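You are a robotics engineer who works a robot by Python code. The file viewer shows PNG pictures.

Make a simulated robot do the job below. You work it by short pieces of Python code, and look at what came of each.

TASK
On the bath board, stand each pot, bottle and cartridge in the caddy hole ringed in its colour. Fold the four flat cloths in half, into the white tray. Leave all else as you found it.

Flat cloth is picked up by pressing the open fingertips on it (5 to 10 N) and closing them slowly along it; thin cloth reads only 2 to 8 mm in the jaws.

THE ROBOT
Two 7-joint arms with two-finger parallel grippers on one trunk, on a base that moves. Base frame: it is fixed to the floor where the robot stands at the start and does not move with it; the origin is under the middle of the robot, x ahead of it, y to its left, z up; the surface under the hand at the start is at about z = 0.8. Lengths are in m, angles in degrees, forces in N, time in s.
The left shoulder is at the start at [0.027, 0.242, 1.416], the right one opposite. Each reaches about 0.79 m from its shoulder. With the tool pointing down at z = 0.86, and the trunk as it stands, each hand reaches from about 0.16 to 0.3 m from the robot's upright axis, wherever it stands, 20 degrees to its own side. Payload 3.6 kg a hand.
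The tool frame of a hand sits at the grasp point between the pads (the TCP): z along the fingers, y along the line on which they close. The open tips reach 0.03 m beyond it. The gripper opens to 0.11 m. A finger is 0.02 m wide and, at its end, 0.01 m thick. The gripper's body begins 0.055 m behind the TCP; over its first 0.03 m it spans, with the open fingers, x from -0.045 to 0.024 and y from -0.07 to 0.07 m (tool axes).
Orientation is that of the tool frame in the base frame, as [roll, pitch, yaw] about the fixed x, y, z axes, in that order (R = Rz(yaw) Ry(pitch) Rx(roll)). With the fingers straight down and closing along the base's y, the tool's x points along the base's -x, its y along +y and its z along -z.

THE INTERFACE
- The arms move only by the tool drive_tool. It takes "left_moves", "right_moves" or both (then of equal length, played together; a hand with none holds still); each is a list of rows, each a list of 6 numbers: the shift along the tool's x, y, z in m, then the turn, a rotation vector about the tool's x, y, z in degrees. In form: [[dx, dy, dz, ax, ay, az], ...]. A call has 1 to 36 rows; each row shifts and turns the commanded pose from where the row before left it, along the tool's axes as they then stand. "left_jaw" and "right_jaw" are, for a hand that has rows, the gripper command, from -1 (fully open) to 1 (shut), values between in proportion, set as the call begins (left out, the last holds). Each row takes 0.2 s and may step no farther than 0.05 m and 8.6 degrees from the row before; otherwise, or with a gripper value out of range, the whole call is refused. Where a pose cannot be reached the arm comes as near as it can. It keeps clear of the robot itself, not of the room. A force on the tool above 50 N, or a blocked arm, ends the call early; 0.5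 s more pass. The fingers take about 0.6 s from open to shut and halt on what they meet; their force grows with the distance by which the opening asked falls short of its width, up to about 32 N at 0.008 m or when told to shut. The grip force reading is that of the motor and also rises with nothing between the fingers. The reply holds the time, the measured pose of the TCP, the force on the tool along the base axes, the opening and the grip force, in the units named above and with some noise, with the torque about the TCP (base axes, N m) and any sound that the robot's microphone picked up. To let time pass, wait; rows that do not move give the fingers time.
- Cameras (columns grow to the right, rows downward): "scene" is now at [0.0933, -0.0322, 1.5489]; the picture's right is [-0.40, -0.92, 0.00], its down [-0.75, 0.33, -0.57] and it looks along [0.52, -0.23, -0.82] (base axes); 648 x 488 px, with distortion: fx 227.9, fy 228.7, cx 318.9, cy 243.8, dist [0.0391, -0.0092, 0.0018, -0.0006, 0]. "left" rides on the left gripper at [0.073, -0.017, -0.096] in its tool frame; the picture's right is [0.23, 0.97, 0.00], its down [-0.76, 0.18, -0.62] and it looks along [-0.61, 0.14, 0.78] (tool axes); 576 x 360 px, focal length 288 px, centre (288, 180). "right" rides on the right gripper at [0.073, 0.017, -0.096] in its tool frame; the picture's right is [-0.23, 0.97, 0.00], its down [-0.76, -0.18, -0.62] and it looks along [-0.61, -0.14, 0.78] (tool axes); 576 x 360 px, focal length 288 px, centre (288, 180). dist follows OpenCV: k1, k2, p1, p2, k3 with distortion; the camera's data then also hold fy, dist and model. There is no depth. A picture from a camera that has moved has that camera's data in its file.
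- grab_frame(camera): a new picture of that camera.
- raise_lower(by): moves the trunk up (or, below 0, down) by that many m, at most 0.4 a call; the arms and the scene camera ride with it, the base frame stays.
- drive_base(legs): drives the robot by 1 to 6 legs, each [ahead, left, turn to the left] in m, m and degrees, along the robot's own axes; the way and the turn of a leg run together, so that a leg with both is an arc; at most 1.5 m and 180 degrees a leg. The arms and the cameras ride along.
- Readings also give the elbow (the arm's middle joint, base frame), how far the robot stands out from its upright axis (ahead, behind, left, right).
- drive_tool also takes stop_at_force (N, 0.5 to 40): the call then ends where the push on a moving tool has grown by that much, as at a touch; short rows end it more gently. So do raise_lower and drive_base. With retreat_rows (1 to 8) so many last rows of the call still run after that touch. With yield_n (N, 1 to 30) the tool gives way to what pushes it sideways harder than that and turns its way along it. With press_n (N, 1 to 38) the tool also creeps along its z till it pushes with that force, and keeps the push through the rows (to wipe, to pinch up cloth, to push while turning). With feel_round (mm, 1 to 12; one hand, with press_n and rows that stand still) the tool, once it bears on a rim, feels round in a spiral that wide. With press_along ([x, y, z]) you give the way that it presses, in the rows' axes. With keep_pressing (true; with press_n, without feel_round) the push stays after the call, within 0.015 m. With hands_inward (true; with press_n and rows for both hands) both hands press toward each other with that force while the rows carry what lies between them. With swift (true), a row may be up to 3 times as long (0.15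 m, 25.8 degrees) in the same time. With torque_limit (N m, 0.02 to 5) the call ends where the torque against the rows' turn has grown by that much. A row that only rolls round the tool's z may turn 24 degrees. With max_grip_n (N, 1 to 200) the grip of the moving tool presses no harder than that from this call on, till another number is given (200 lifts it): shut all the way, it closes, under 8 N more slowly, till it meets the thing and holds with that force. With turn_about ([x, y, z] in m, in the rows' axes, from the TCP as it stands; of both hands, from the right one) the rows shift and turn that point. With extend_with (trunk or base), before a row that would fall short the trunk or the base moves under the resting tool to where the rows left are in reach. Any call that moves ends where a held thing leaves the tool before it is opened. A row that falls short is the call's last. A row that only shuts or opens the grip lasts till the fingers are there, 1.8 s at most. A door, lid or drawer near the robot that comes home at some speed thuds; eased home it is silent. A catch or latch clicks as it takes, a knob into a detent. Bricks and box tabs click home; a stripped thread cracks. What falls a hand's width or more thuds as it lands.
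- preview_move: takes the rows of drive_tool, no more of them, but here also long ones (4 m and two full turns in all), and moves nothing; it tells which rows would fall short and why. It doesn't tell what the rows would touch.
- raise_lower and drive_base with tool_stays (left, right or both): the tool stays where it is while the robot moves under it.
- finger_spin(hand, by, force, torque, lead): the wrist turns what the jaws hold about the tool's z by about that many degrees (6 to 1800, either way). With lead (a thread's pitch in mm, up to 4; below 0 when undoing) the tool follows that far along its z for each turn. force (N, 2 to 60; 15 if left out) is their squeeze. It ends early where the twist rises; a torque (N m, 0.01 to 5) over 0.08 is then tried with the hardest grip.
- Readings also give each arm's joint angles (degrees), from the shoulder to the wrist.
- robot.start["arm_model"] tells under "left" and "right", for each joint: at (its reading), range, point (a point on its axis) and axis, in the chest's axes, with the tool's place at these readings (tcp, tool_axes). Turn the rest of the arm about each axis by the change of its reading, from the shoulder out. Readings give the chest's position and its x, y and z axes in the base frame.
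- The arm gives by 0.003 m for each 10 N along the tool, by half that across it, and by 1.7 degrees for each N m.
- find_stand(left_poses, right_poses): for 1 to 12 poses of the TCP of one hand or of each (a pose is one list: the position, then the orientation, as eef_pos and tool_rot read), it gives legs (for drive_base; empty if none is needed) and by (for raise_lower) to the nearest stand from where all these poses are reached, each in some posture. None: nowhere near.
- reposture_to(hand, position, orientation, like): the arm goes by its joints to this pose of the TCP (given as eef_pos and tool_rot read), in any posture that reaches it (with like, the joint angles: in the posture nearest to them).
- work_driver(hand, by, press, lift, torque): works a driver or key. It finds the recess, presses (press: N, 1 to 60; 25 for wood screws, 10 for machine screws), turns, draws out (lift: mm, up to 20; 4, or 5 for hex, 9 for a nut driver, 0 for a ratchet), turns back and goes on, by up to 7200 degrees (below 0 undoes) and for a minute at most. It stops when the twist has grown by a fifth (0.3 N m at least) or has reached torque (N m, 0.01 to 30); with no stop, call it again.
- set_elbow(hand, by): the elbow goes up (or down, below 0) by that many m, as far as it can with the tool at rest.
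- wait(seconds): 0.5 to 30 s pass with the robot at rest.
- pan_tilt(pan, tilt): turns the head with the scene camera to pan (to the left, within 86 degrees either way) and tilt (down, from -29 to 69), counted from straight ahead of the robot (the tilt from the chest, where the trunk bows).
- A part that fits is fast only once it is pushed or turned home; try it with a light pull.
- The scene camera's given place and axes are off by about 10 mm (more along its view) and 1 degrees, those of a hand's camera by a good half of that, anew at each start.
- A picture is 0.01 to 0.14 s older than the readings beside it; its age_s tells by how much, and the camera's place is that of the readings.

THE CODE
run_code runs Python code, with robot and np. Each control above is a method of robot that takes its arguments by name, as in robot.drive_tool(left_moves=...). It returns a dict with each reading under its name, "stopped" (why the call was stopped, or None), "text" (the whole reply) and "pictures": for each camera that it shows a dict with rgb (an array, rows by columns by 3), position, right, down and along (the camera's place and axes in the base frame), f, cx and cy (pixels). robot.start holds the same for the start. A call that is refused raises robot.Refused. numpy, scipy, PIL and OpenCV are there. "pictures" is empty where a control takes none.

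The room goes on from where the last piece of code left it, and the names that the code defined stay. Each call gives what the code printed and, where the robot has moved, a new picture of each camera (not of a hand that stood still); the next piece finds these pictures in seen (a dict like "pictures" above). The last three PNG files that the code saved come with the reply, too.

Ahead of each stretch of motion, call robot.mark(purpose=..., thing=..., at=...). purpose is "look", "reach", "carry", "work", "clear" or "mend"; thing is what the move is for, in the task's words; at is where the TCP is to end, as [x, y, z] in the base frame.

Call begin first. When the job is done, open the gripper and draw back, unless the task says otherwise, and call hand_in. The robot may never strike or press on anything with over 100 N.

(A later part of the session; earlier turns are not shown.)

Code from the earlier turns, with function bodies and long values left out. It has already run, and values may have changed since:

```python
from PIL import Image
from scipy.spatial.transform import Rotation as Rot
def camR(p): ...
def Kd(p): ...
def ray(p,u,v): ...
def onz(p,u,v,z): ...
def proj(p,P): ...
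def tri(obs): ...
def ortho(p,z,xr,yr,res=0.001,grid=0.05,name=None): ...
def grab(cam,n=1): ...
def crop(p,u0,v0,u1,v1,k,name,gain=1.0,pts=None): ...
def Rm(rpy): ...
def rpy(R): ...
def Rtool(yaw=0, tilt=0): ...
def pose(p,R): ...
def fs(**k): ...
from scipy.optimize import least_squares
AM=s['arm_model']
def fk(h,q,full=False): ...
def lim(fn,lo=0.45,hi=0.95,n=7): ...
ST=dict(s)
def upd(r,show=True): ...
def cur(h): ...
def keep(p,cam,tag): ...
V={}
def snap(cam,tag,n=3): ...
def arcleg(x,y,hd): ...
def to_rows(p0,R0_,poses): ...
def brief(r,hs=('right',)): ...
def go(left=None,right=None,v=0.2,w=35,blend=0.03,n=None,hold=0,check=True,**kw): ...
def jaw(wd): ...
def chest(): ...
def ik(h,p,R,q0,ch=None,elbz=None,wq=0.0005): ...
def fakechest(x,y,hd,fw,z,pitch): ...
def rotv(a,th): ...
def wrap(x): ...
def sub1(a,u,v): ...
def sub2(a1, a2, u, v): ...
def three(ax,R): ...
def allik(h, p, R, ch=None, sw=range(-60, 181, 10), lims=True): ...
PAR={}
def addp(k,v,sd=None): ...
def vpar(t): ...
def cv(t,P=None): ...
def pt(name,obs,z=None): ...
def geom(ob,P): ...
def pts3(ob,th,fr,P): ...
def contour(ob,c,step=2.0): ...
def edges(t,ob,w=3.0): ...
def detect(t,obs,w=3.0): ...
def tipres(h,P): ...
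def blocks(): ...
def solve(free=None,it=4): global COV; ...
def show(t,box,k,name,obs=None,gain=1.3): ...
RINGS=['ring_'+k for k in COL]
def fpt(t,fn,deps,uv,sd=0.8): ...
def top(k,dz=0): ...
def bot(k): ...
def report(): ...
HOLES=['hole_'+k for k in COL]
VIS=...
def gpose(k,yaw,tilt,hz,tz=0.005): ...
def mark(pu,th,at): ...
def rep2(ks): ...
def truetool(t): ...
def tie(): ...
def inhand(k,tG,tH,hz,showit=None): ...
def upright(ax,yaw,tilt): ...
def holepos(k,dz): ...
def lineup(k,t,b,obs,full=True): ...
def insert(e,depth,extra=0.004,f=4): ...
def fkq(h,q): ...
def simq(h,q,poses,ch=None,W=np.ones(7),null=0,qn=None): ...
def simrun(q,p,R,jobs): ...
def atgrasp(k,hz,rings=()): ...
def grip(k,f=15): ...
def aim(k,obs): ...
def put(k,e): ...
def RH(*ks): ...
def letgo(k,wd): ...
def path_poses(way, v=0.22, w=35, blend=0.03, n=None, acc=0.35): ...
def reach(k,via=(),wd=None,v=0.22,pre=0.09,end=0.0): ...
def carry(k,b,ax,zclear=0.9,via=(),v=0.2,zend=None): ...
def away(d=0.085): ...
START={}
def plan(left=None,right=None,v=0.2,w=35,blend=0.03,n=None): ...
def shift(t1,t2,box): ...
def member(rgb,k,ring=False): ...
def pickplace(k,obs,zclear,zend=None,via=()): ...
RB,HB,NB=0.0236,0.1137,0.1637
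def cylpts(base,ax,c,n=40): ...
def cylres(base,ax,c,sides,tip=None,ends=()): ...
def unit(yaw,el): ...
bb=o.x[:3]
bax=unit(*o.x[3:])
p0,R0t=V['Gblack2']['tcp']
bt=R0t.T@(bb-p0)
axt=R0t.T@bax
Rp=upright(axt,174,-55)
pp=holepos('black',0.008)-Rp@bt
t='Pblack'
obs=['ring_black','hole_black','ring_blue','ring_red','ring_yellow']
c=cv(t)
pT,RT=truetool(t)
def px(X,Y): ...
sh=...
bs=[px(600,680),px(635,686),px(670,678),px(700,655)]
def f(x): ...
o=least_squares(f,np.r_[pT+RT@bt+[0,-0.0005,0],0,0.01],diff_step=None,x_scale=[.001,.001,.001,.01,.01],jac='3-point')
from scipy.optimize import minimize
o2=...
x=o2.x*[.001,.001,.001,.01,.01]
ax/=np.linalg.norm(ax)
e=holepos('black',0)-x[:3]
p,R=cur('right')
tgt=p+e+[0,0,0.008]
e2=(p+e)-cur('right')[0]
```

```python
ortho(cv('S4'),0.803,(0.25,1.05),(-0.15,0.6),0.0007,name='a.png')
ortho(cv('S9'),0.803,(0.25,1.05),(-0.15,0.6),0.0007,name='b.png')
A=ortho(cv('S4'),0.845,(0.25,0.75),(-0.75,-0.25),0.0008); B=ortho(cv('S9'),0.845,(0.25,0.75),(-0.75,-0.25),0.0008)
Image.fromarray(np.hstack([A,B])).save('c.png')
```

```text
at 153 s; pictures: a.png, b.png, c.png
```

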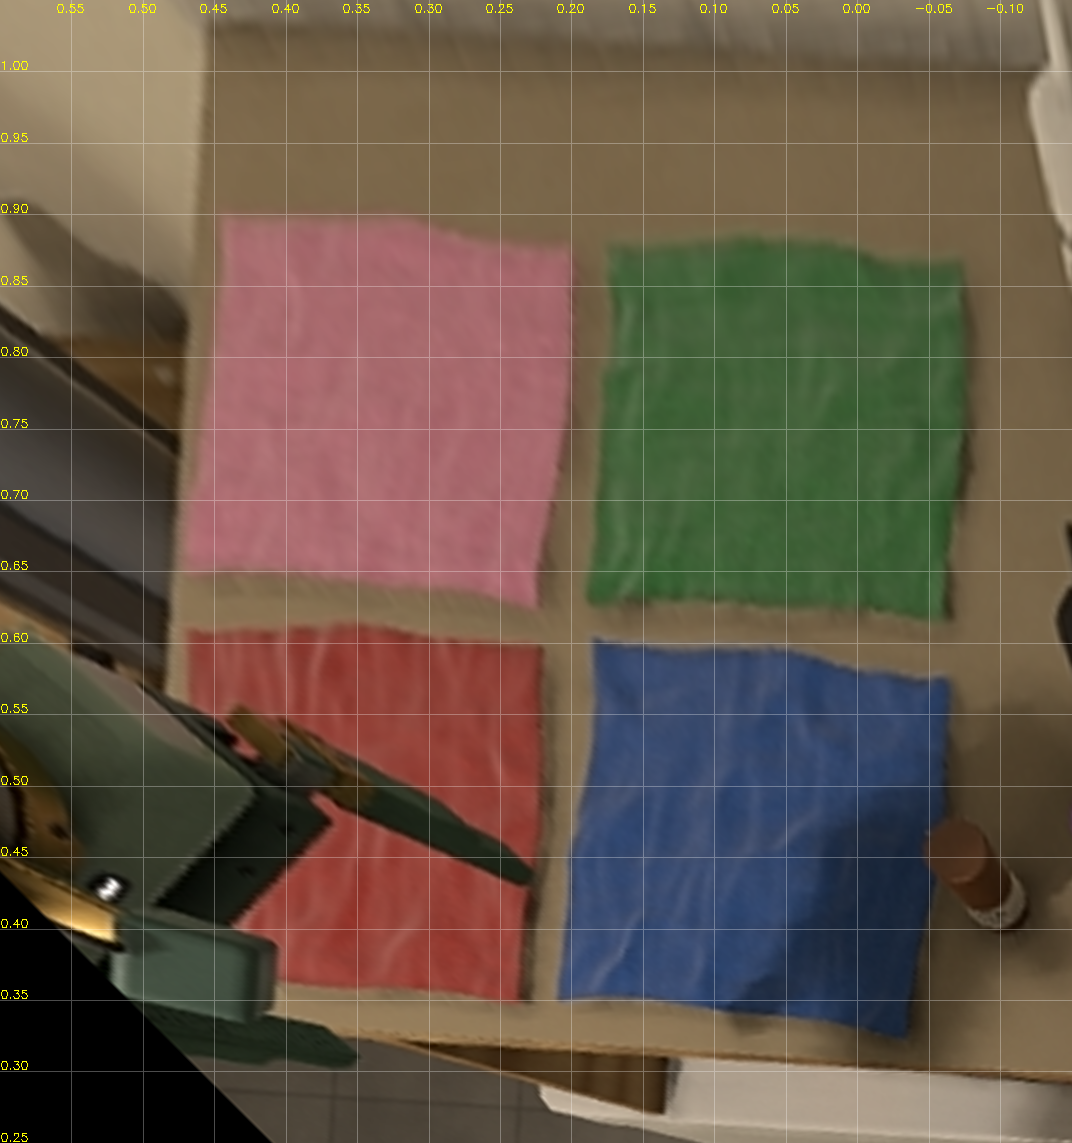

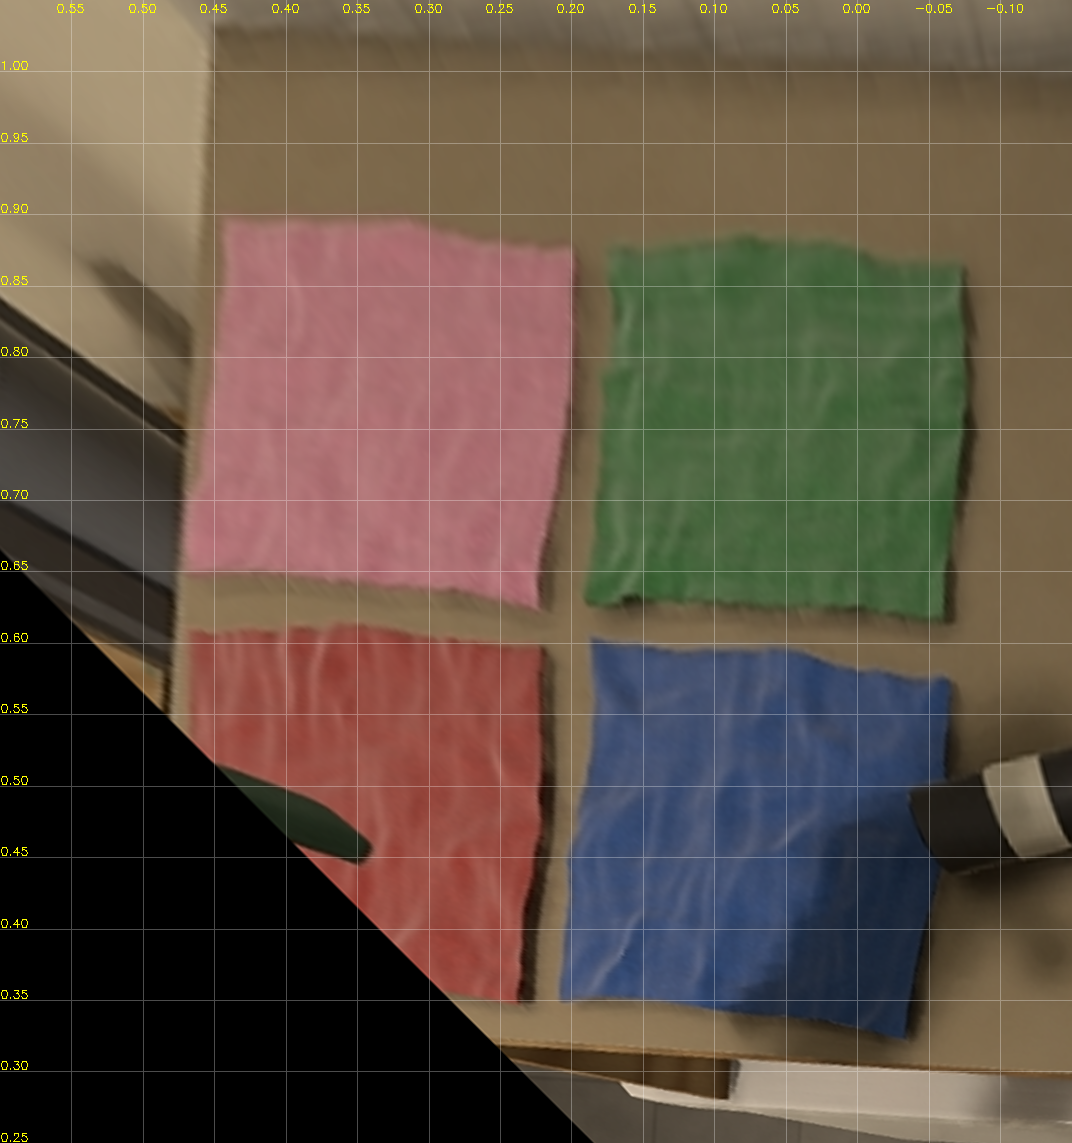

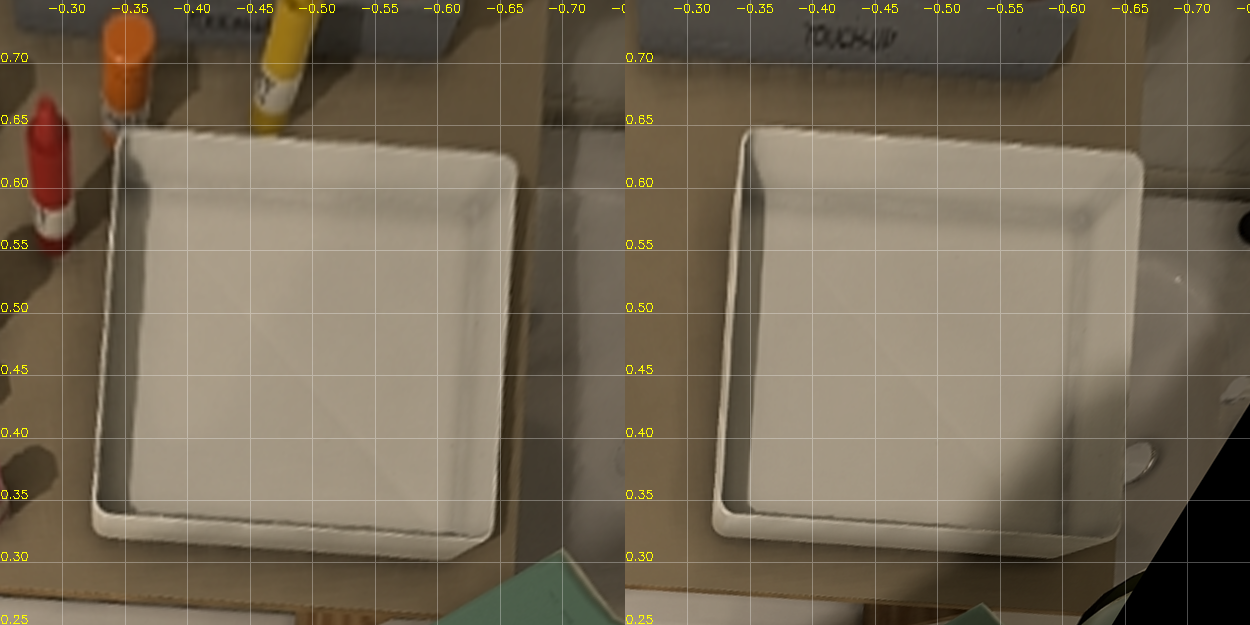

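```python
def Rz(a): return Rot.from_euler('z',a,degrees=True).as_matrix()
def rob(a,l,z,base=None):
    x,y,h=base or ST['robot x, y, heading']; return np.array([x,y,0])+Rz(h)@[a,l,0]+[0,0,z]
def Rh(h,yaw,lean=0):
    # fingers down, closing along the direction yaw; lean>0: fingers point ahead
    return Rz(yaw)@Rot.from_euler('y',-lean,degrees=True).as_matrix()@Rtool(90 if h=='right' else -90,0)
SG={'left':1,'right':-1}
def simshow(h,q,way,ch=None,v=0.2,tag=''):
    L=np.array(AM[h]['range']); o=simq(h,q,path_poses(way,v),ch); Q=np.array([x[0] for x in o]); E=np.array([x[1] for x in o]); m=np.minimum(Q-L[:,0],L[:,1]-Q).min(0)
    print(h,tag,'margin',m.min().round(0),'j',m.argmin()+1,'q4min',Q[:,3].min().round(0),'q2',Q[:,1].min().round(0),Q[:,1].max().round(0),'elb low',E[E[:,2].argmin()].round(2),'end',Q[-1].round(0),E[-1].round(2)); return Q[-1]
hd=ST['robot x, y, heading'][2]; Q0={}
for h in('left','right'):
    p,R=cur(h); way=[(p,R)]+([away(0.09)[:2]] if h=='right' else [])+[(rob(0.44,0.1*SG[h],0.93),Rh(h,hd))]
    Q0[h]=simshow(h,ST[h+'_joint angles'],way,tag='ready')
for fw,z,pi in((0.106,1.058,16.6),):
  ch=fakechest(0,0,0,fw,z,pi)
  for h in('left','right'):
    q=Q0[h]; P=lambda a,z,l=0:(np.array([a,0.1*SG[h],z]),Rh(h,0,l))
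    q=simshow(h,q,[P(.44,.93),P(.44,.833)],ch,tag='pinch')
    q=simshow(h,q,[P(.44,.833),P(.44,1.0),P(.56,1.0)],ch,tag='lift')
    q=simshow(h,q,[P(.56,1.0),P(.52,.92),P(.41,.845,20)],ch,tag='lay near')
    q=simshow(h,q,[P(.41,.845,20),P(.44,.93)],ch,tag='up')
```

```text
left ready margin 10.0 j 5 q4min 115.0 q2 28.0 53.0 elb low [0.16 0.15 1.  ] end [  94.   28.  -62.  120.  154. -152.   63.] [0.16 0.15 1.  ]
right ready margin 20.0 j 4 q4min 88.0 q2 32.0 86.0 elb low [ 0.45 -0.73  1.03] end [ 112.   32.  -82.  119.  139. -119.   39.] [ 0.53 -0.5   1.08]
left pinch margin 7.0 j 6 q4min 120.0 q2 26.0 27.0 elb low [0.38 0.36 0.91] end [  73.   26.  -60.  121.  137. -157.   60.] [0.38 0.36 0.91]
left lift margin 0.0 j 5 q4min 86.0 q2 19.0 27.0 elb low [0.38 0.36 0.92] end [ 105.   19.  -61.   86.  160. -163.   49.] [0.43 0.32 1.06]
left lay near margin 1.0 j 6 q4min 89.0 q2 20.0 28.0 elb low [0.38 0.36 0.91] end [  75.   28.  -67.  139.  125. -162.   75.] [0.38 0.36 0.91]
left up margin 4.0 j 6 q4min 120.0 q2 27.0 28.0 elb low [0.38 0.36 0.92] end [  93.   27.  -62.  120.  155. -153.   64.] [0.41 0.36 1.  ]
right pinch margin 23.0 j 4 q4min 120.0 q2 33.0 33.0 elb low [ 0.4  -0.39  1.01] end [  96.   33.  -85.  121.  121. -116.   36.] [ 0.4  -0.39  1.01]
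right lift margin 12.0 j 5 q4min 86.0 q2 23.0 33.0 elb low [ 0.4  -0.39  1.01] end [ 117.   23.  -80.   86.  148. -132.   23.] [ 0.42 -0.34  1.11]
right lay near margin 5.0 j 4 q4min 89.0 q2 24.0 33.0 elb low [ 0.4  -0.38  1.02] end [  99.   32.  -90.  139.  105. -121.   57.] [ 0.4  -0.38  1.02]
right up margin 6.0 j 4 q4min 120.0 q2 32.0 33.0 elb low [ 0.4  -0.39  1.02] end [ 111.   32.  -82.  120.  140. -120.   39.] [ 0.4  -0.38  1.08]
at 153 s; pictures: none, as the robot has not moved
```

```python
for nm,ch in(('-.36',fakechest(0,0,0,.106,1.058,16.6)),('-.44',fakechest(0,0,0,.143,0.979,22.5))):
  for a,z,l in((.44,.833,0),(.44,1.0,0),(.56,1.0,0),(.62,1.0,0),(.41,.845,20),(.72,.833,0),(.68,.97,0)):
    d,o=allik('left',[a,0.1,z],Rh('left',0,l),ch,sw=(70,85,100,115,130))
    print(nm,a,z,l,round(d,3),[(s_,int(q[2]),int(q[4]),int(q[5]),round(float(el[2]),2)) for s_,q,m,el in o if q[5]<0 and q[1]<90])
```

```text
-.36 0.44 0.833 0 0.347 [(70, -71, 125, -133, 0.95), (85, -86, 120, -112, 1.01), (100, -103, 118, -94, 1.08), (115, -117, 118, -77, 1.14), (130, -130, 121, -61, 1.19)]
-.36 0.44 1.0 0 0.372 [(85, -74, 155, -132, 1.11), (100, -90, 150, -112, 1.17), (115, -106, 150, -96, 1.22), (130, -121, 154, -83, 1.27)]
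-.36 0.56 1.0 0 0.478 [(70, -64, 155, -156, 1.07), (85, -79, 147, -133, 1.11), (100, -94, 147, -116, 1.16), (115, -110, 151, -102, 1.2), (130, -124, 158, -91, 1.24)]
-.36 0.62 1.0 0 0.533 [(70, -65, 144, -150, 1.08), (85, -80, 143, -132, 1.11), (100, -95, 147, -119, 1.15), (115, -110, 153, -107, 1.18), (130, -125, 161, -98, 1.21)]
-.36 0.41 0.845 20 0.264 [(70, -74, 114, -144, 0.94), (85, -89, 105, -122, 1.01), (100, -103, 99, -103, 1.08), (115, -117, 95, -85, 1.15), (130, -128, 91, -68, 1.21)]
-.36 0.72 0.833 0 0.613 []
-.36 0.68 0.97 0 0.583 [(70, -67, 126, -136, 1.08), (85, -82, 134, -127, 1.1), (100, -97, 143, -118, 1.12), (115, -111, 153, -111, 1.14)]
-.44 0.44 0.833 0 0.317 [(70, -64, 150, -146, 0.91), (85, -79, 138, -121, 0.98), (100, -95, 134, -101, 1.04), (115, -111, 133, -84, 1.11), (130, -124, 136, -68, 1.16)]
-.44 0.44 1.0 0 0.382 []
-.44 0.56 1.0 0 0.476 [(100, -90, 162, -128, 1.12), (115, -106, 163, -113, 1.16)]
-.44 0.62 1.0 0 0.528 [(85, -77, 160, -147, 1.07), (100, -92, 160, -131, 1.11), (115, -107, 163, -118, 1.14)]
-.44 0.41 0.845 20 0.238 []
-.44 0.72 0.833 0 0.579 [(70, -69, 119, -128, 0.97), (85, -83, 127, -119, 0.99), (100, -98, 137, -110, 1.01), (115, -113, 147, -103, 1.03), (130, -127, 158, -96, 1.05)]
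-.44 0.68 0.97 0 0.57 [(70, -65, 147, -156, 1.04), (85, -80, 148, -141, 1.06), (100, -94, 154, -129, 1.09), (115, -109, 161, -120, 1.11)]
at 153 s; pictures: none, as the robot has not moved
```

```python
letgo('black',0.064)
hd=ST['robot x, y, heading'][2]
mark('clear','black cartridge',rob(0.44,-0.1,0.92))
r=go(left=[(rob(0.44,0.1,0.92),Rh('left',hd))],right=[away(0.09),(rob(0.44,-0.1,0.92),Rh('right',hd))],v=0.22,w=40,blend=0.03,left_jaw=jaw(0.055))
snap('scene','S11',5); crop(V['S11'],320,30,520,180,6,'a.png',1.4)
```

```text
t 153.4 stopped: None
right [0.8573, -0.5904, 0.9092] [-179.7, -56.1, -6.5] F [0.2, 0.6, -0.3] T [-0.02, -0.09, -0.08] open 0.0638 0.1 elb [0.4528, -0.7251, 1.027] q [85.9, 76.5, -71.1, 84.4, 55.0, -60.4, -102.6]
  > right joints allow a turn about the tool's z of: [280.0, -70.0]
t 157.8 stopped: None
left [0.3199, -0.0602, 0.9199] [-180.0, 0.0, 120.2] F [-0.1, 0.4, 0.3] T [-0.06, -0.01, -0.01] open 0.0554 0.0 elb [0.153, 0.1618, 1.0281] q [99.8, 31.1, -70.9, 120.9, 143.3, -135.0, 49.7]
right [0.4218, -0.2325, 0.9204] [179.9, 0.1, -59.8] F [0.1, 0.2, -0.5] T [-0.03, 0.02, 0.0] open 0.0638 0.1 elb [0.5321, -0.499, 1.0828] q [112.4, 32.0, -84.8, 119.7, 137.3, -116.2, 37.0]
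  > left joints allow a turn about the tool's z of: [240.0, -190.0]
  > right joints allow a turn about the tool's z of: [190.0, -240.0]
at 158 s; pictures: scene, right, left, a.png
```

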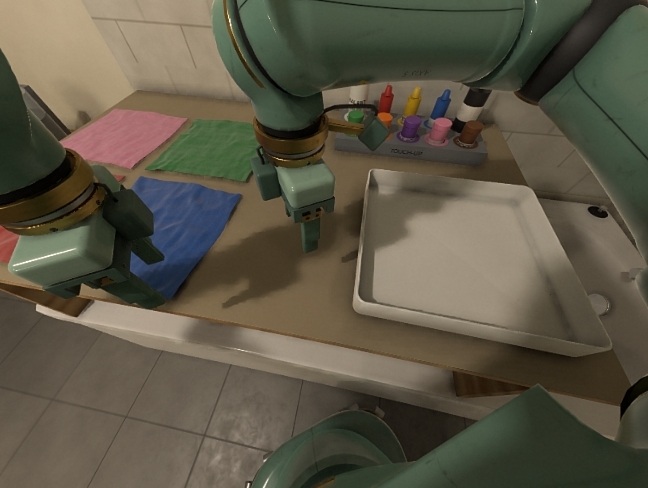

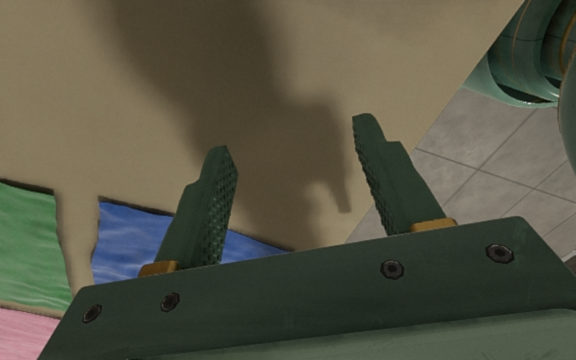

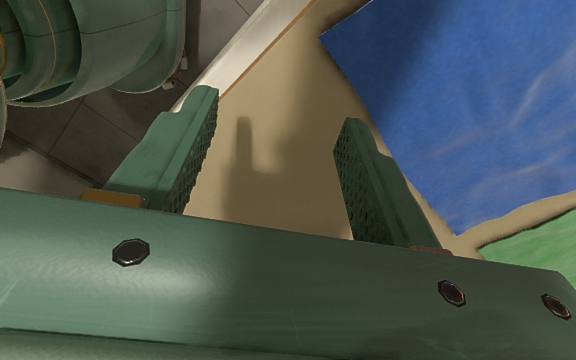

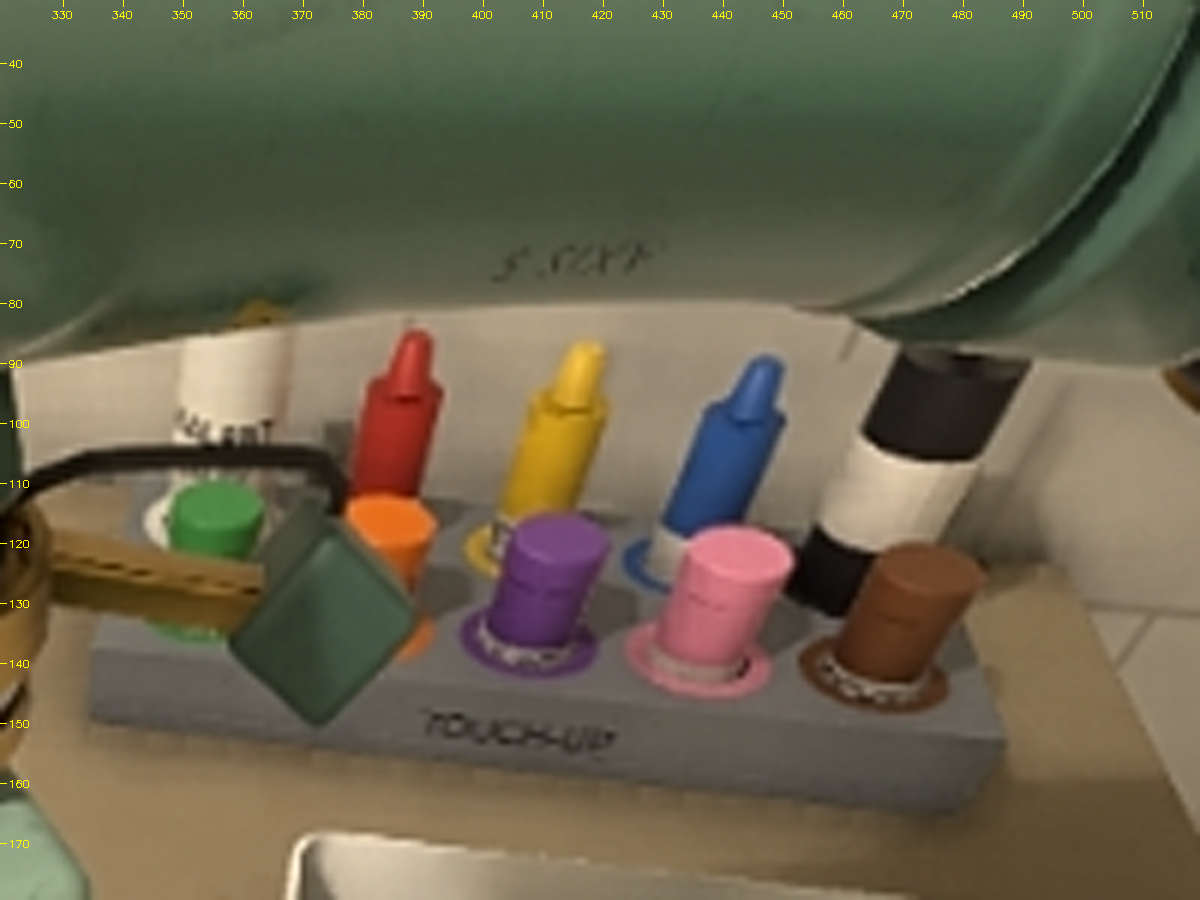

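```python
HD=-4.0
def stand(c,dist=0.29):
    # base place square to the board, in line with point c
    y=c[1]
    for i in range(4):
        x=0.299+0.07*y-dist; y=c[1]+0.07*(c[0]-x)
    return x,y
mark('reach','blue cloth',[0.455,0.17,0.92])
r=upd(robot.set_elbow(hand='left',by=0.08),False); brief(r,('left',))
x,y=stand((0.4625,0.074)); leg=arcleg(x,y,HD); print(x,y,leg)
r=upd(robot.drive_base(legs=[leg]),False); brief(r,('left','right')); print(r['robot x, y, heading'],r['stands out'])
r=upd(robot.pan_tilt(pan=0,tilt=38),False)
snap('scene','S12',5); snap('left','L12'); snap('right','R12')
vpar('S12'); ortho(cv('S12'),0.804,(0.25,1.05),(-0.3,0.7),0.0008,name='a.png')
```

```text
t 158.8 stopped: None
left [0.3197, -0.0603, 0.9202] [179.9, -0.1, 120.1] F [-0.3, 0.3, 0.2] T [-0.04, -0.03, -0.01] open 0.0554 0.0 elb [0.139, 0.166, 1.1049] q [117.5, 33.5, -90.5, 120.8, 135.9, -109.6, 32.7]
0.01636605658119966 0.10522937603931602 [0.1344739450395007, 0.46241040915679366, -34.3]
t 161.7 stopped: None
left [0.4632, 0.1735, 0.9204] [-180.0, 0.0, 85.8] F [0.3, 0.1, 0.3] T [-0.02, 0.05, 0.0] open 0.0554 0.0 elb [0.4421, 0.4631, 1.1042] q [117.3, 33.6, -90.3, 120.8, 136.0, -109.8, 32.7]
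right [0.4507, -0.0263, 0.9204] [179.9, 0.1, -94.1] F [0.0, -0.2, -0.4] T [0.03, 0.02, 0.0] open 0.0638 0.2 elb [0.3919, -0.3079, 1.0829] q [112.2, 32.0, -84.8, 119.6, 137.1, -116.2, 36.9]
[0.0204, 0.1035, -3.8] [0.5, 0.3, 0.45, 0.44]
at 163 s; pictures: scene, right, left, a.png
```

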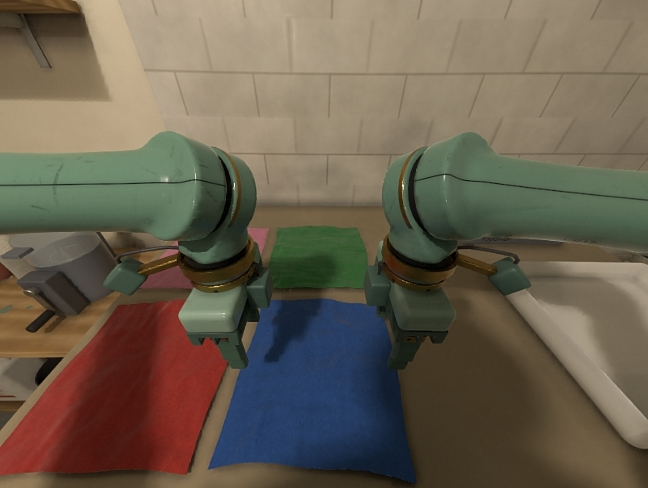

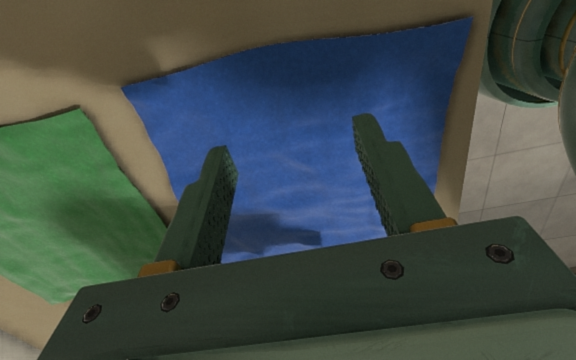

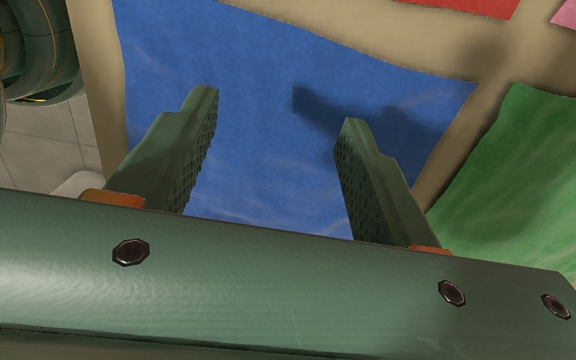

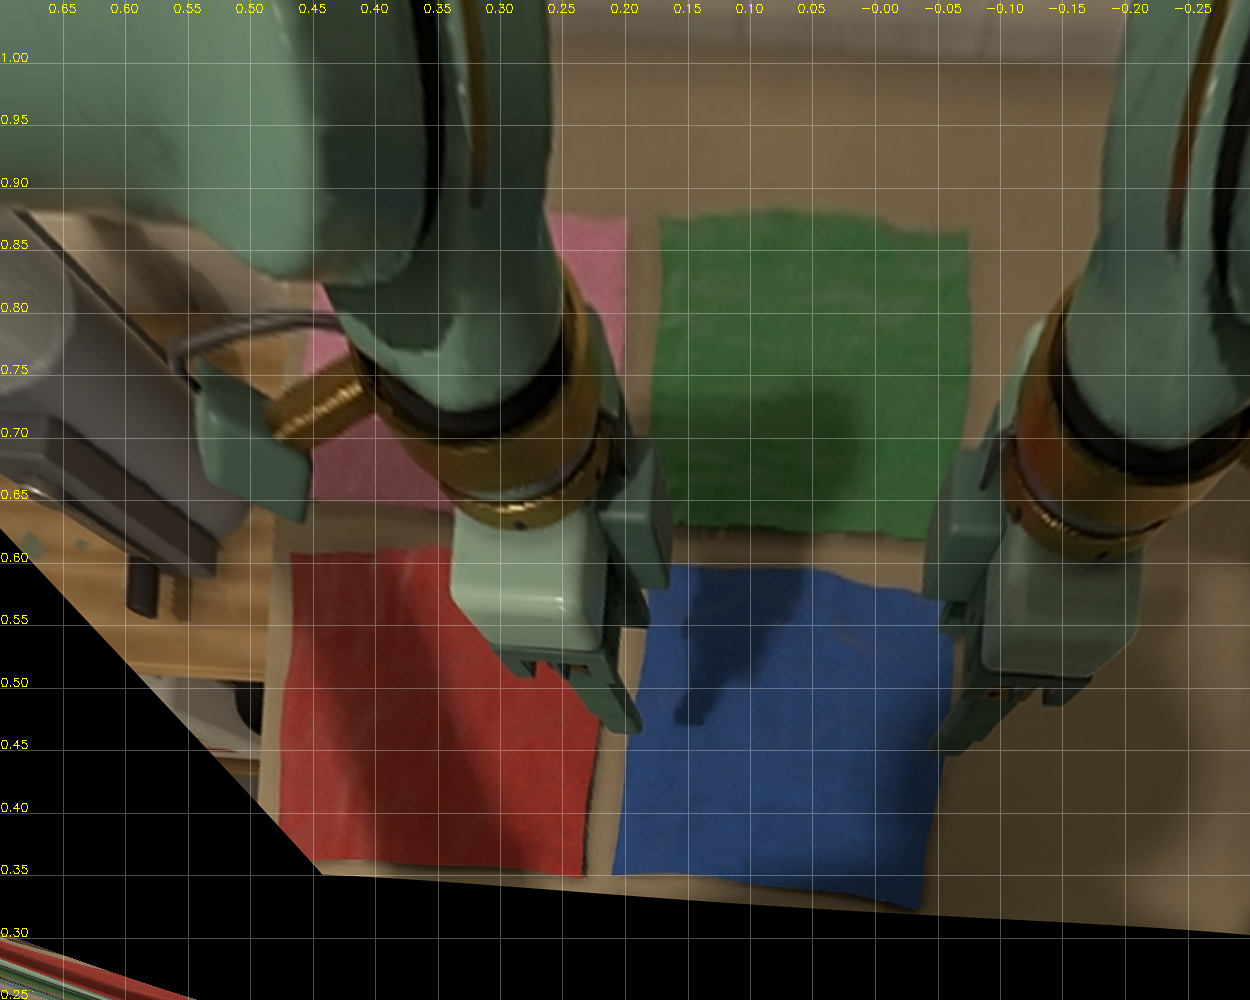

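```python
for t,uv in(('R12',(121,88)),('R12',(472,16)),('L12',(476,83))): vpar(t); print(t,onz(cv(t),*uv,0.804))
HS=('left','right')
def both(f,**kw): return go(left=f('left'),right=f('right'),**kw)
def still(n,**kw):
    r=upd(robot.drive_tool(left_moves=[[0]*6]*n,right_moves=[[0]*6]*n,**kw),False); brief(r,HS); return r
PIN={'left':np.array([0.475,0.1714]),'right':np.array([0.4535,-0.0234])}; cy=-6.3
mark('reach','blue cloth',[*PIN['right'],0.833])
r=both(lambda h:[(np.r_[PIN[h],0.86],Rh(h,cy)),(np.r_[PIN[h],0.839],Rh(h,cy))],v=0.12,blend=0.01,left_jaw=jaw(0.05),right_jaw=jaw(0.05))
mark('work','blue cloth',[*PIN['right'],0.832])
r=still(3,press_n=7,keep_pressing=True)
```

```text
R12 [ 0.5705 -0.0632  0.804 ]
R12 [ 0.321  -0.0319  0.804 ]
L12 [0.6011 0.1879 0.804 ]
t 165.0 stopped: None
left [0.474, 0.1712, 0.8393] [-179.8, -0.1, 83.8] F [-0.2, 0.5, 0.3] T [-0.07, -0.03, 0.0] open 0.0504 0.1 elb [0.448, 0.4591, 1.0449] q [105.4, 32.8, -93.1, 119.1, 120.9, -105.8, 27.9]
right [0.4529, -0.0234, 0.8396] [-179.8, -0.1, -96.2] F [0.0, 0.1, -0.4] T [-0.01, 0.0, 0.01] open 0.0497 0.0 elb [0.3931, -0.3057, 1.026] q [100.9, 31.7, -88.3, 120.1, 121.2, -111.5, 36.5]
  > left joints allow a turn about the tool's z of: [230.0, -180.0]
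  > right joints allow a turn about the tool's z of: [180.0, -240.0]
t 165.9 stopped: None
left [0.4737, 0.1715, 0.8329] [-179.7, -0.1, 83.8] F [-0.2, 0.5, 0.2] T [-0.06, -0.02, -0.01] open 0.0504 0.0 elb [0.4481, 0.459, 1.0411] q [104.4, 32.8, -93.3, 119.1, 119.7, -105.4, 27.7]
right [0.4535, -0.0234, 0.8318] [-179.8, -0.1, -96.2] F [0.5, 0.2, -0.1] T [-0.02, 0.06, 0.0] open 0.0497 0.0 elb [0.3931, -0.3061, 1.02] q [99.8, 31.7, -88.6, 119.9, 119.8, -111.0, 36.1]
  > left joints allow a turn about the tool's z of: [230.0, -180.0]
  > right joints allow a turn about the tool's z of: [180.0, -240.0]
at 166 s; pictures: scene, right, left
```

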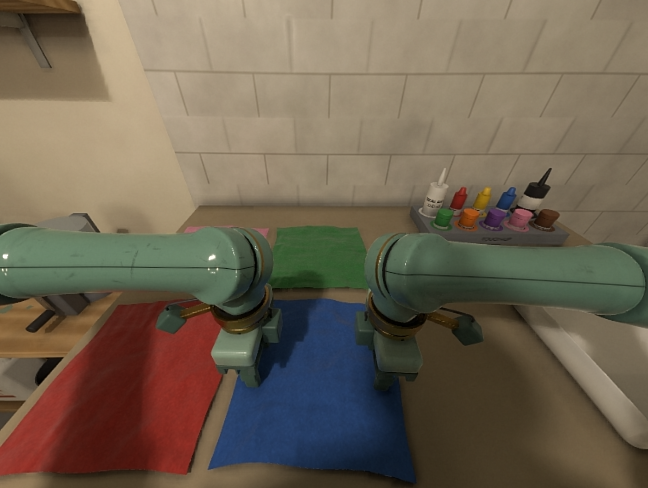

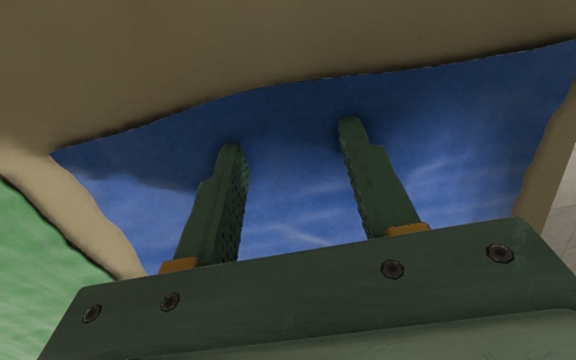

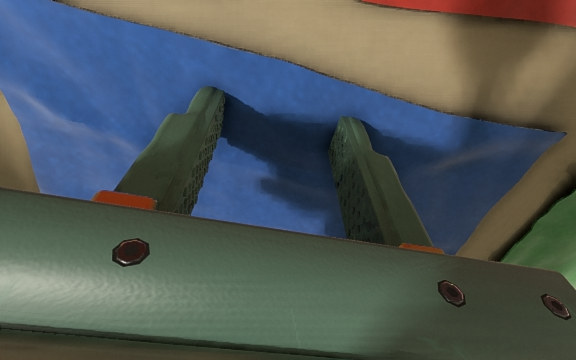

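```python
r=still(5,press_n=7,keep_pressing=True)
```

```text
t 167.2 stopped: None
left [0.474, 0.1713, 0.8305] [179.8, -0.2, 83.8] F [0.2, 1.4, 7.3] T [-0.02, -0.16, 0.01] open 0.0504 0.2 elb [0.448, 0.4592, 1.0389] q [104.1, 32.8, -93.5, 119.1, 118.8, -105.3, 27.8]
right [0.4531, -0.0232, 0.8301] [179.9, -0.1, -96.1] F [-0.3, -0.7, 6.5] T [-0.06, 0.22, 0.02] open 0.0497 0.5 elb [0.3931, -0.3062, 1.019] q [99.6, 31.6, -88.6, 119.5, 119.8, -111.0, 35.7]
  > left joints allow a turn about the tool's z of: [230.0, -180.0]
  > right joints allow a turn about the tool's z of: [180.0, -230.0]
at 167 s; pictures: scene
```

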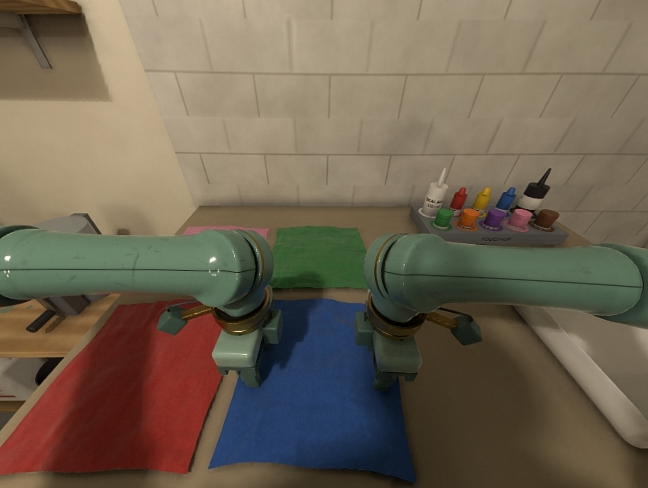

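```python
r=upd(robot.drive_tool(left_moves=[[0,0,0,-0.3,0,0],[0]*6,[0]*6],right_moves=[[0,0,0,-0.45,0,0],[0]*6,[0]*6],press_n=7,keep_pressing=True),False); brief(r,HS)
r=still(8,press_n=7,left_jaw=1,right_jaw=1,max_grip_n=30)
snap('left','L13',1); snap('right','R13',1); snap('scene','S13',3)
crop(V['S13'],180,270,460,488,4,'a.png',1.5)
```

```text
t 168.0 stopped: None
left [0.474, 0.1713, 0.8305] [179.7, -0.3, 83.8] F [-1.9, 1.6, 6.8] T [0.0, -0.04, 0.02] open 0.0504 0.1 elb [0.4479, 0.4581, 1.0388] q [104.2, 32.7, -93.6, 119.2, 118.8, -105.3, 27.9]
right [0.453, -0.0232, 0.8301] [179.8, -0.2, -96.1] F [1.9, -0.8, 5.9] T [-0.04, 0.14, 0.02] open 0.0495 0.1 elb [0.3931, -0.3062, 1.019] q [99.6, 31.6, -88.7, 119.5, 119.9, -111.0, 35.7]
  > left joints allow a turn about the tool's z of: [230.0, -180.0]
  > right joints allow a turn about the tool's z of: [180.0, -230.0]
t 171.4 stopped: None
left [0.4745, 0.1709, 0.8307] [179.5, 0.1, 83.8] F [0.8, -0.3, 7.0] T [-0.07, -0.07, 0.0] open 0.0023 32.4 elb [0.448, 0.4589, 1.039] q [104.0, 32.9, -93.3, 119.3, 118.4, -105.0, 27.7]
right [0.4529, -0.0229, 0.83] [179.4, 0.0, -96.2] F [-1.2, 2.6, 4.8] T [-0.01, 0.02, -0.01] open 0.0022 31.8 elb [0.3931, -0.3062, 1.019] q [99.7, 31.6, -88.7, 119.3, 120.1, -110.7, 35.4]
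  > left joints allow a turn about the tool's z of: [230.0, -180.0]
  > right joints allow a turn about the tool's z of: [180.0, -230.0]
at 171 s; pictures: scene, right, left, a.png
```

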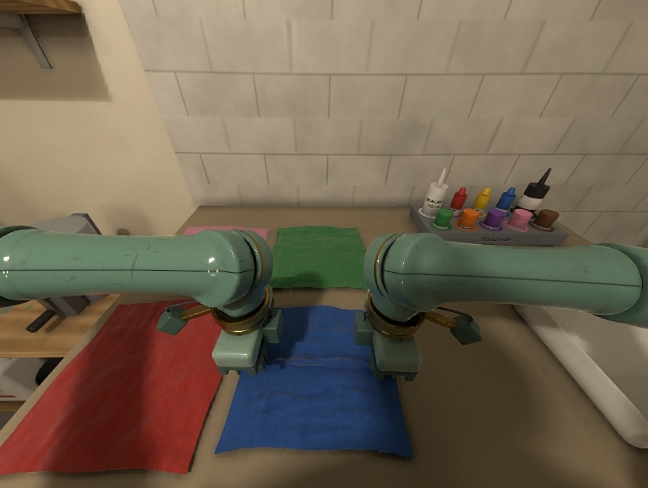

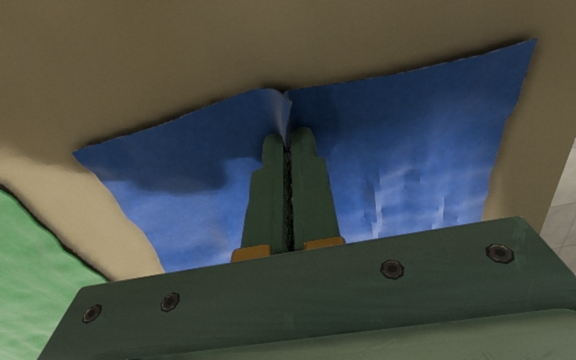

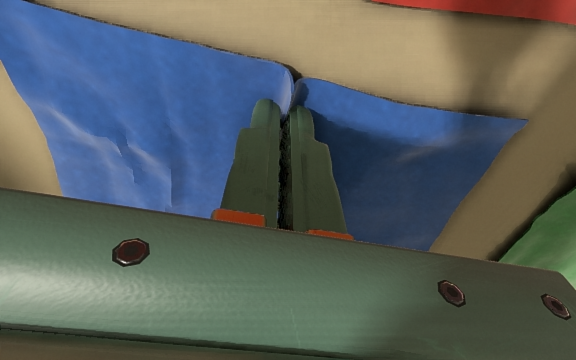

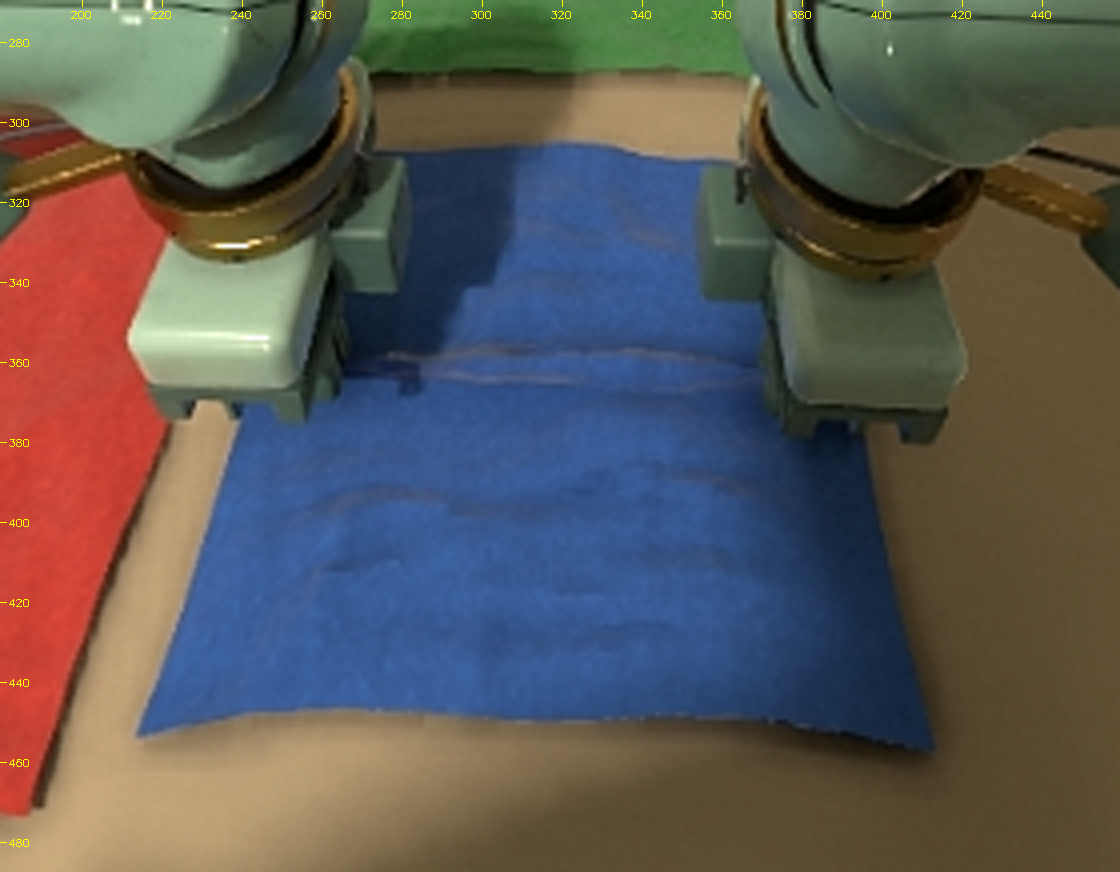

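```python
ortho(cv('S13'),0.804,(0.3,0.7),(-0.15,0.3),0.0005,name='b.png')
mark('carry','blue cloth',[*PIN['right'],0.995])
r=both(lambda h:[(np.r_[PIN[h],0.87],Rh(h,cy),0.05),(np.r_[PIN[h],0.995],Rh(h,cy))],v=0.09,blend=0.01)
snap('left','L14',1); snap('right','R14',1); snap('scene','S14',3)
crop(V['S14'],180,150,460,420,4,'a.png',1.5)
```

```text
t 174.1 stopped: None
left [0.475, 0.1714, 0.9922] [-179.7, -0.1, 83.8] F [-0.2, -0.8, 0.2] T [-0.09, 0.0, -0.02] open 0.0023 32.4 elb [0.4309, 0.456, 1.155] q [128.1, 31.9, -89.5, 113.5, 149.7, -114.7, 28.4]
right [0.4534, -0.0232, 0.9922] [179.9, 0.1, -96.2] F [0.3, 1.3, -0.6] T [0.02, 0.03, 0.0] open 0.0022 32.6 elb [0.3828, -0.3012, 1.14] q [124.4, 30.8, -84.7, 114.5, 150.3, -118.9, 37.8]
  > left joints allow a turn about the tool's z of: [230.0, -190.0]
  > right joints allow a turn about the tool's z of: [180.0, -230.0]
at 175 s; pictures: scene, right, left, b.png, a.png
```

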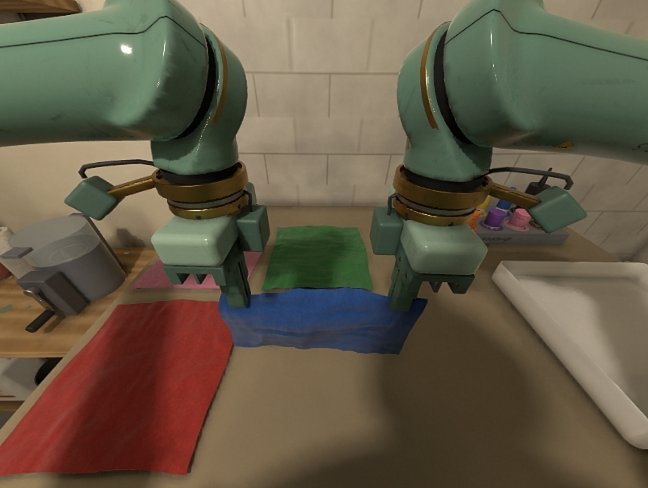

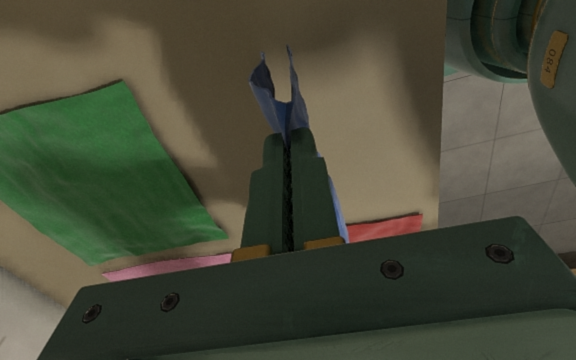

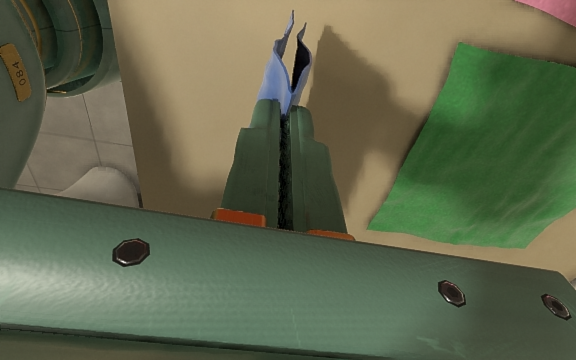

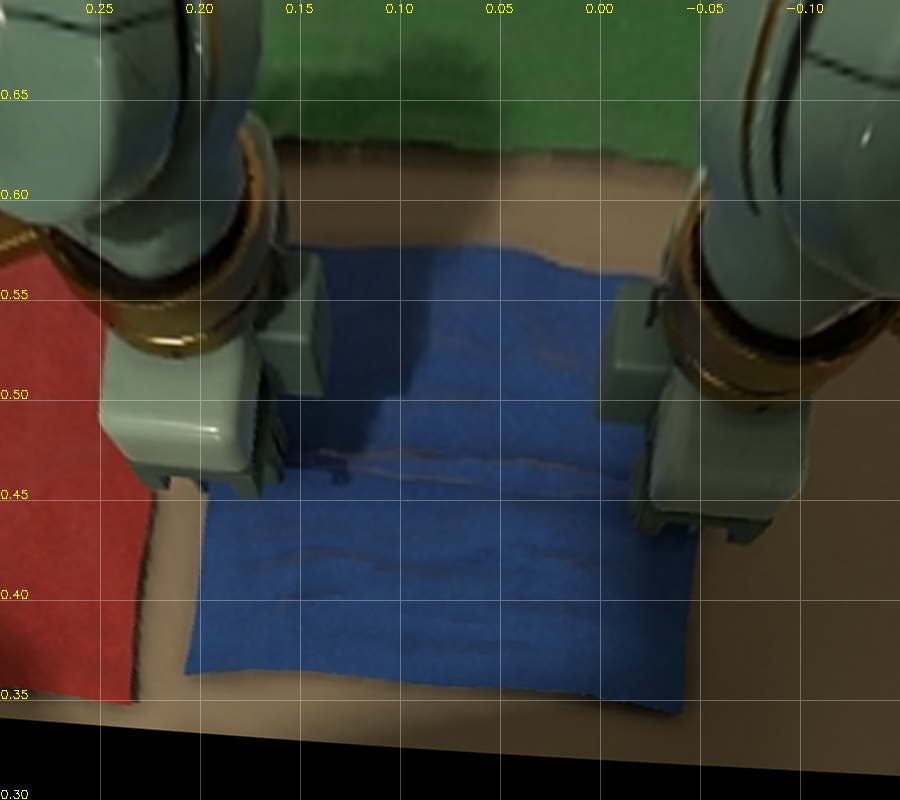

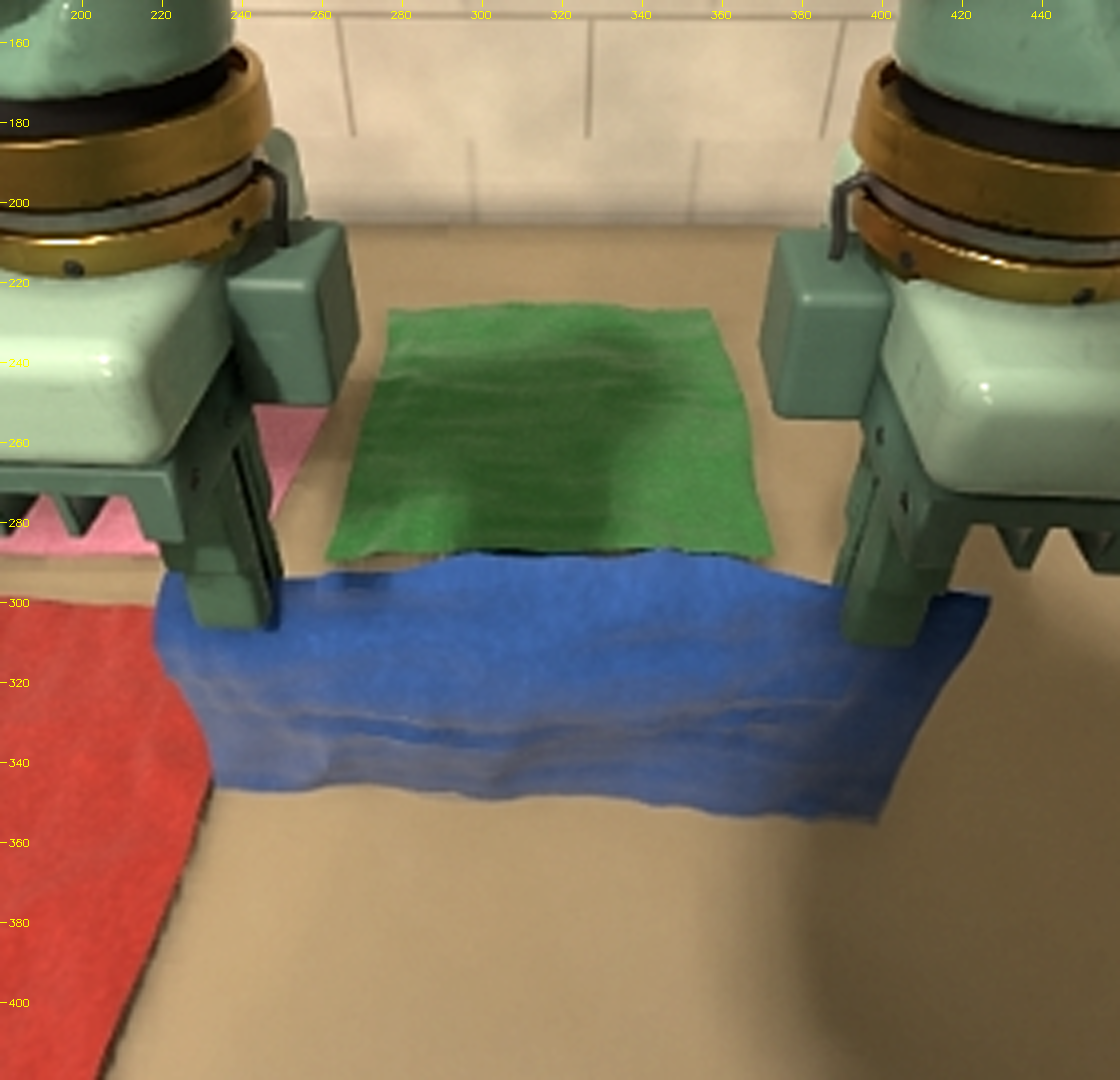

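```python
def onplane(c,u,v,p0,n):
    r=ray(c,u,v); return c['position']+r*((p0-c['position'])@n)/(r@n)
vpar('S14'); n=Rz(cy)@[1,0,0]; p0=np.r_[PIN['left'],0]
for uv in((233,346.5),(310,348.5),(398,355)): print(onplane(cv('S14'),*uv,p0-0.01*n,n))
for uv in((221,293),(427,298.5),(330,288)): print(onplane(cv('S14'),*uv,p0,n))
vpar('S1')
print('corner',tri([(cv('S0'),441,176),(cv('S1'),513,240)]))
print('drain',tri([(cv('S0'),436,181.5),(cv('S3'),502,245),(cv('S9'),597,211.5)]))
for t,uv in(('S3',(513,240)),('S9',(620,205))): print(onz(cv(t),*uv,0.6))
crop(V['S3'],420,180,648,360,5,'a.png',1.5)
```

```text
[0.4678 0.1973 0.8611]
[0.4552 0.0836 0.8643]
[ 0.4412 -0.0439  0.8594]
[0.4772 0.1918 0.9677]
[ 0.4497 -0.0575  0.973 ]
[0.4625 0.0578 0.9839]
corner (array([ 0.9302, -1.2575,  0.5627]), [array([-0.1, -0.6]), array([-0.2,  0.8])])
drain (array([ 0.9151, -1.2141,  0.5399]), [array([-0.5, -0.2]), array([-0.2, -0.1]), array([1.4, 0.7])])
[ 0.904  -1.2253  0.6   ]
[ 0.8907 -1.212   0.6   ]
at 175 s; pictures: a.png
```

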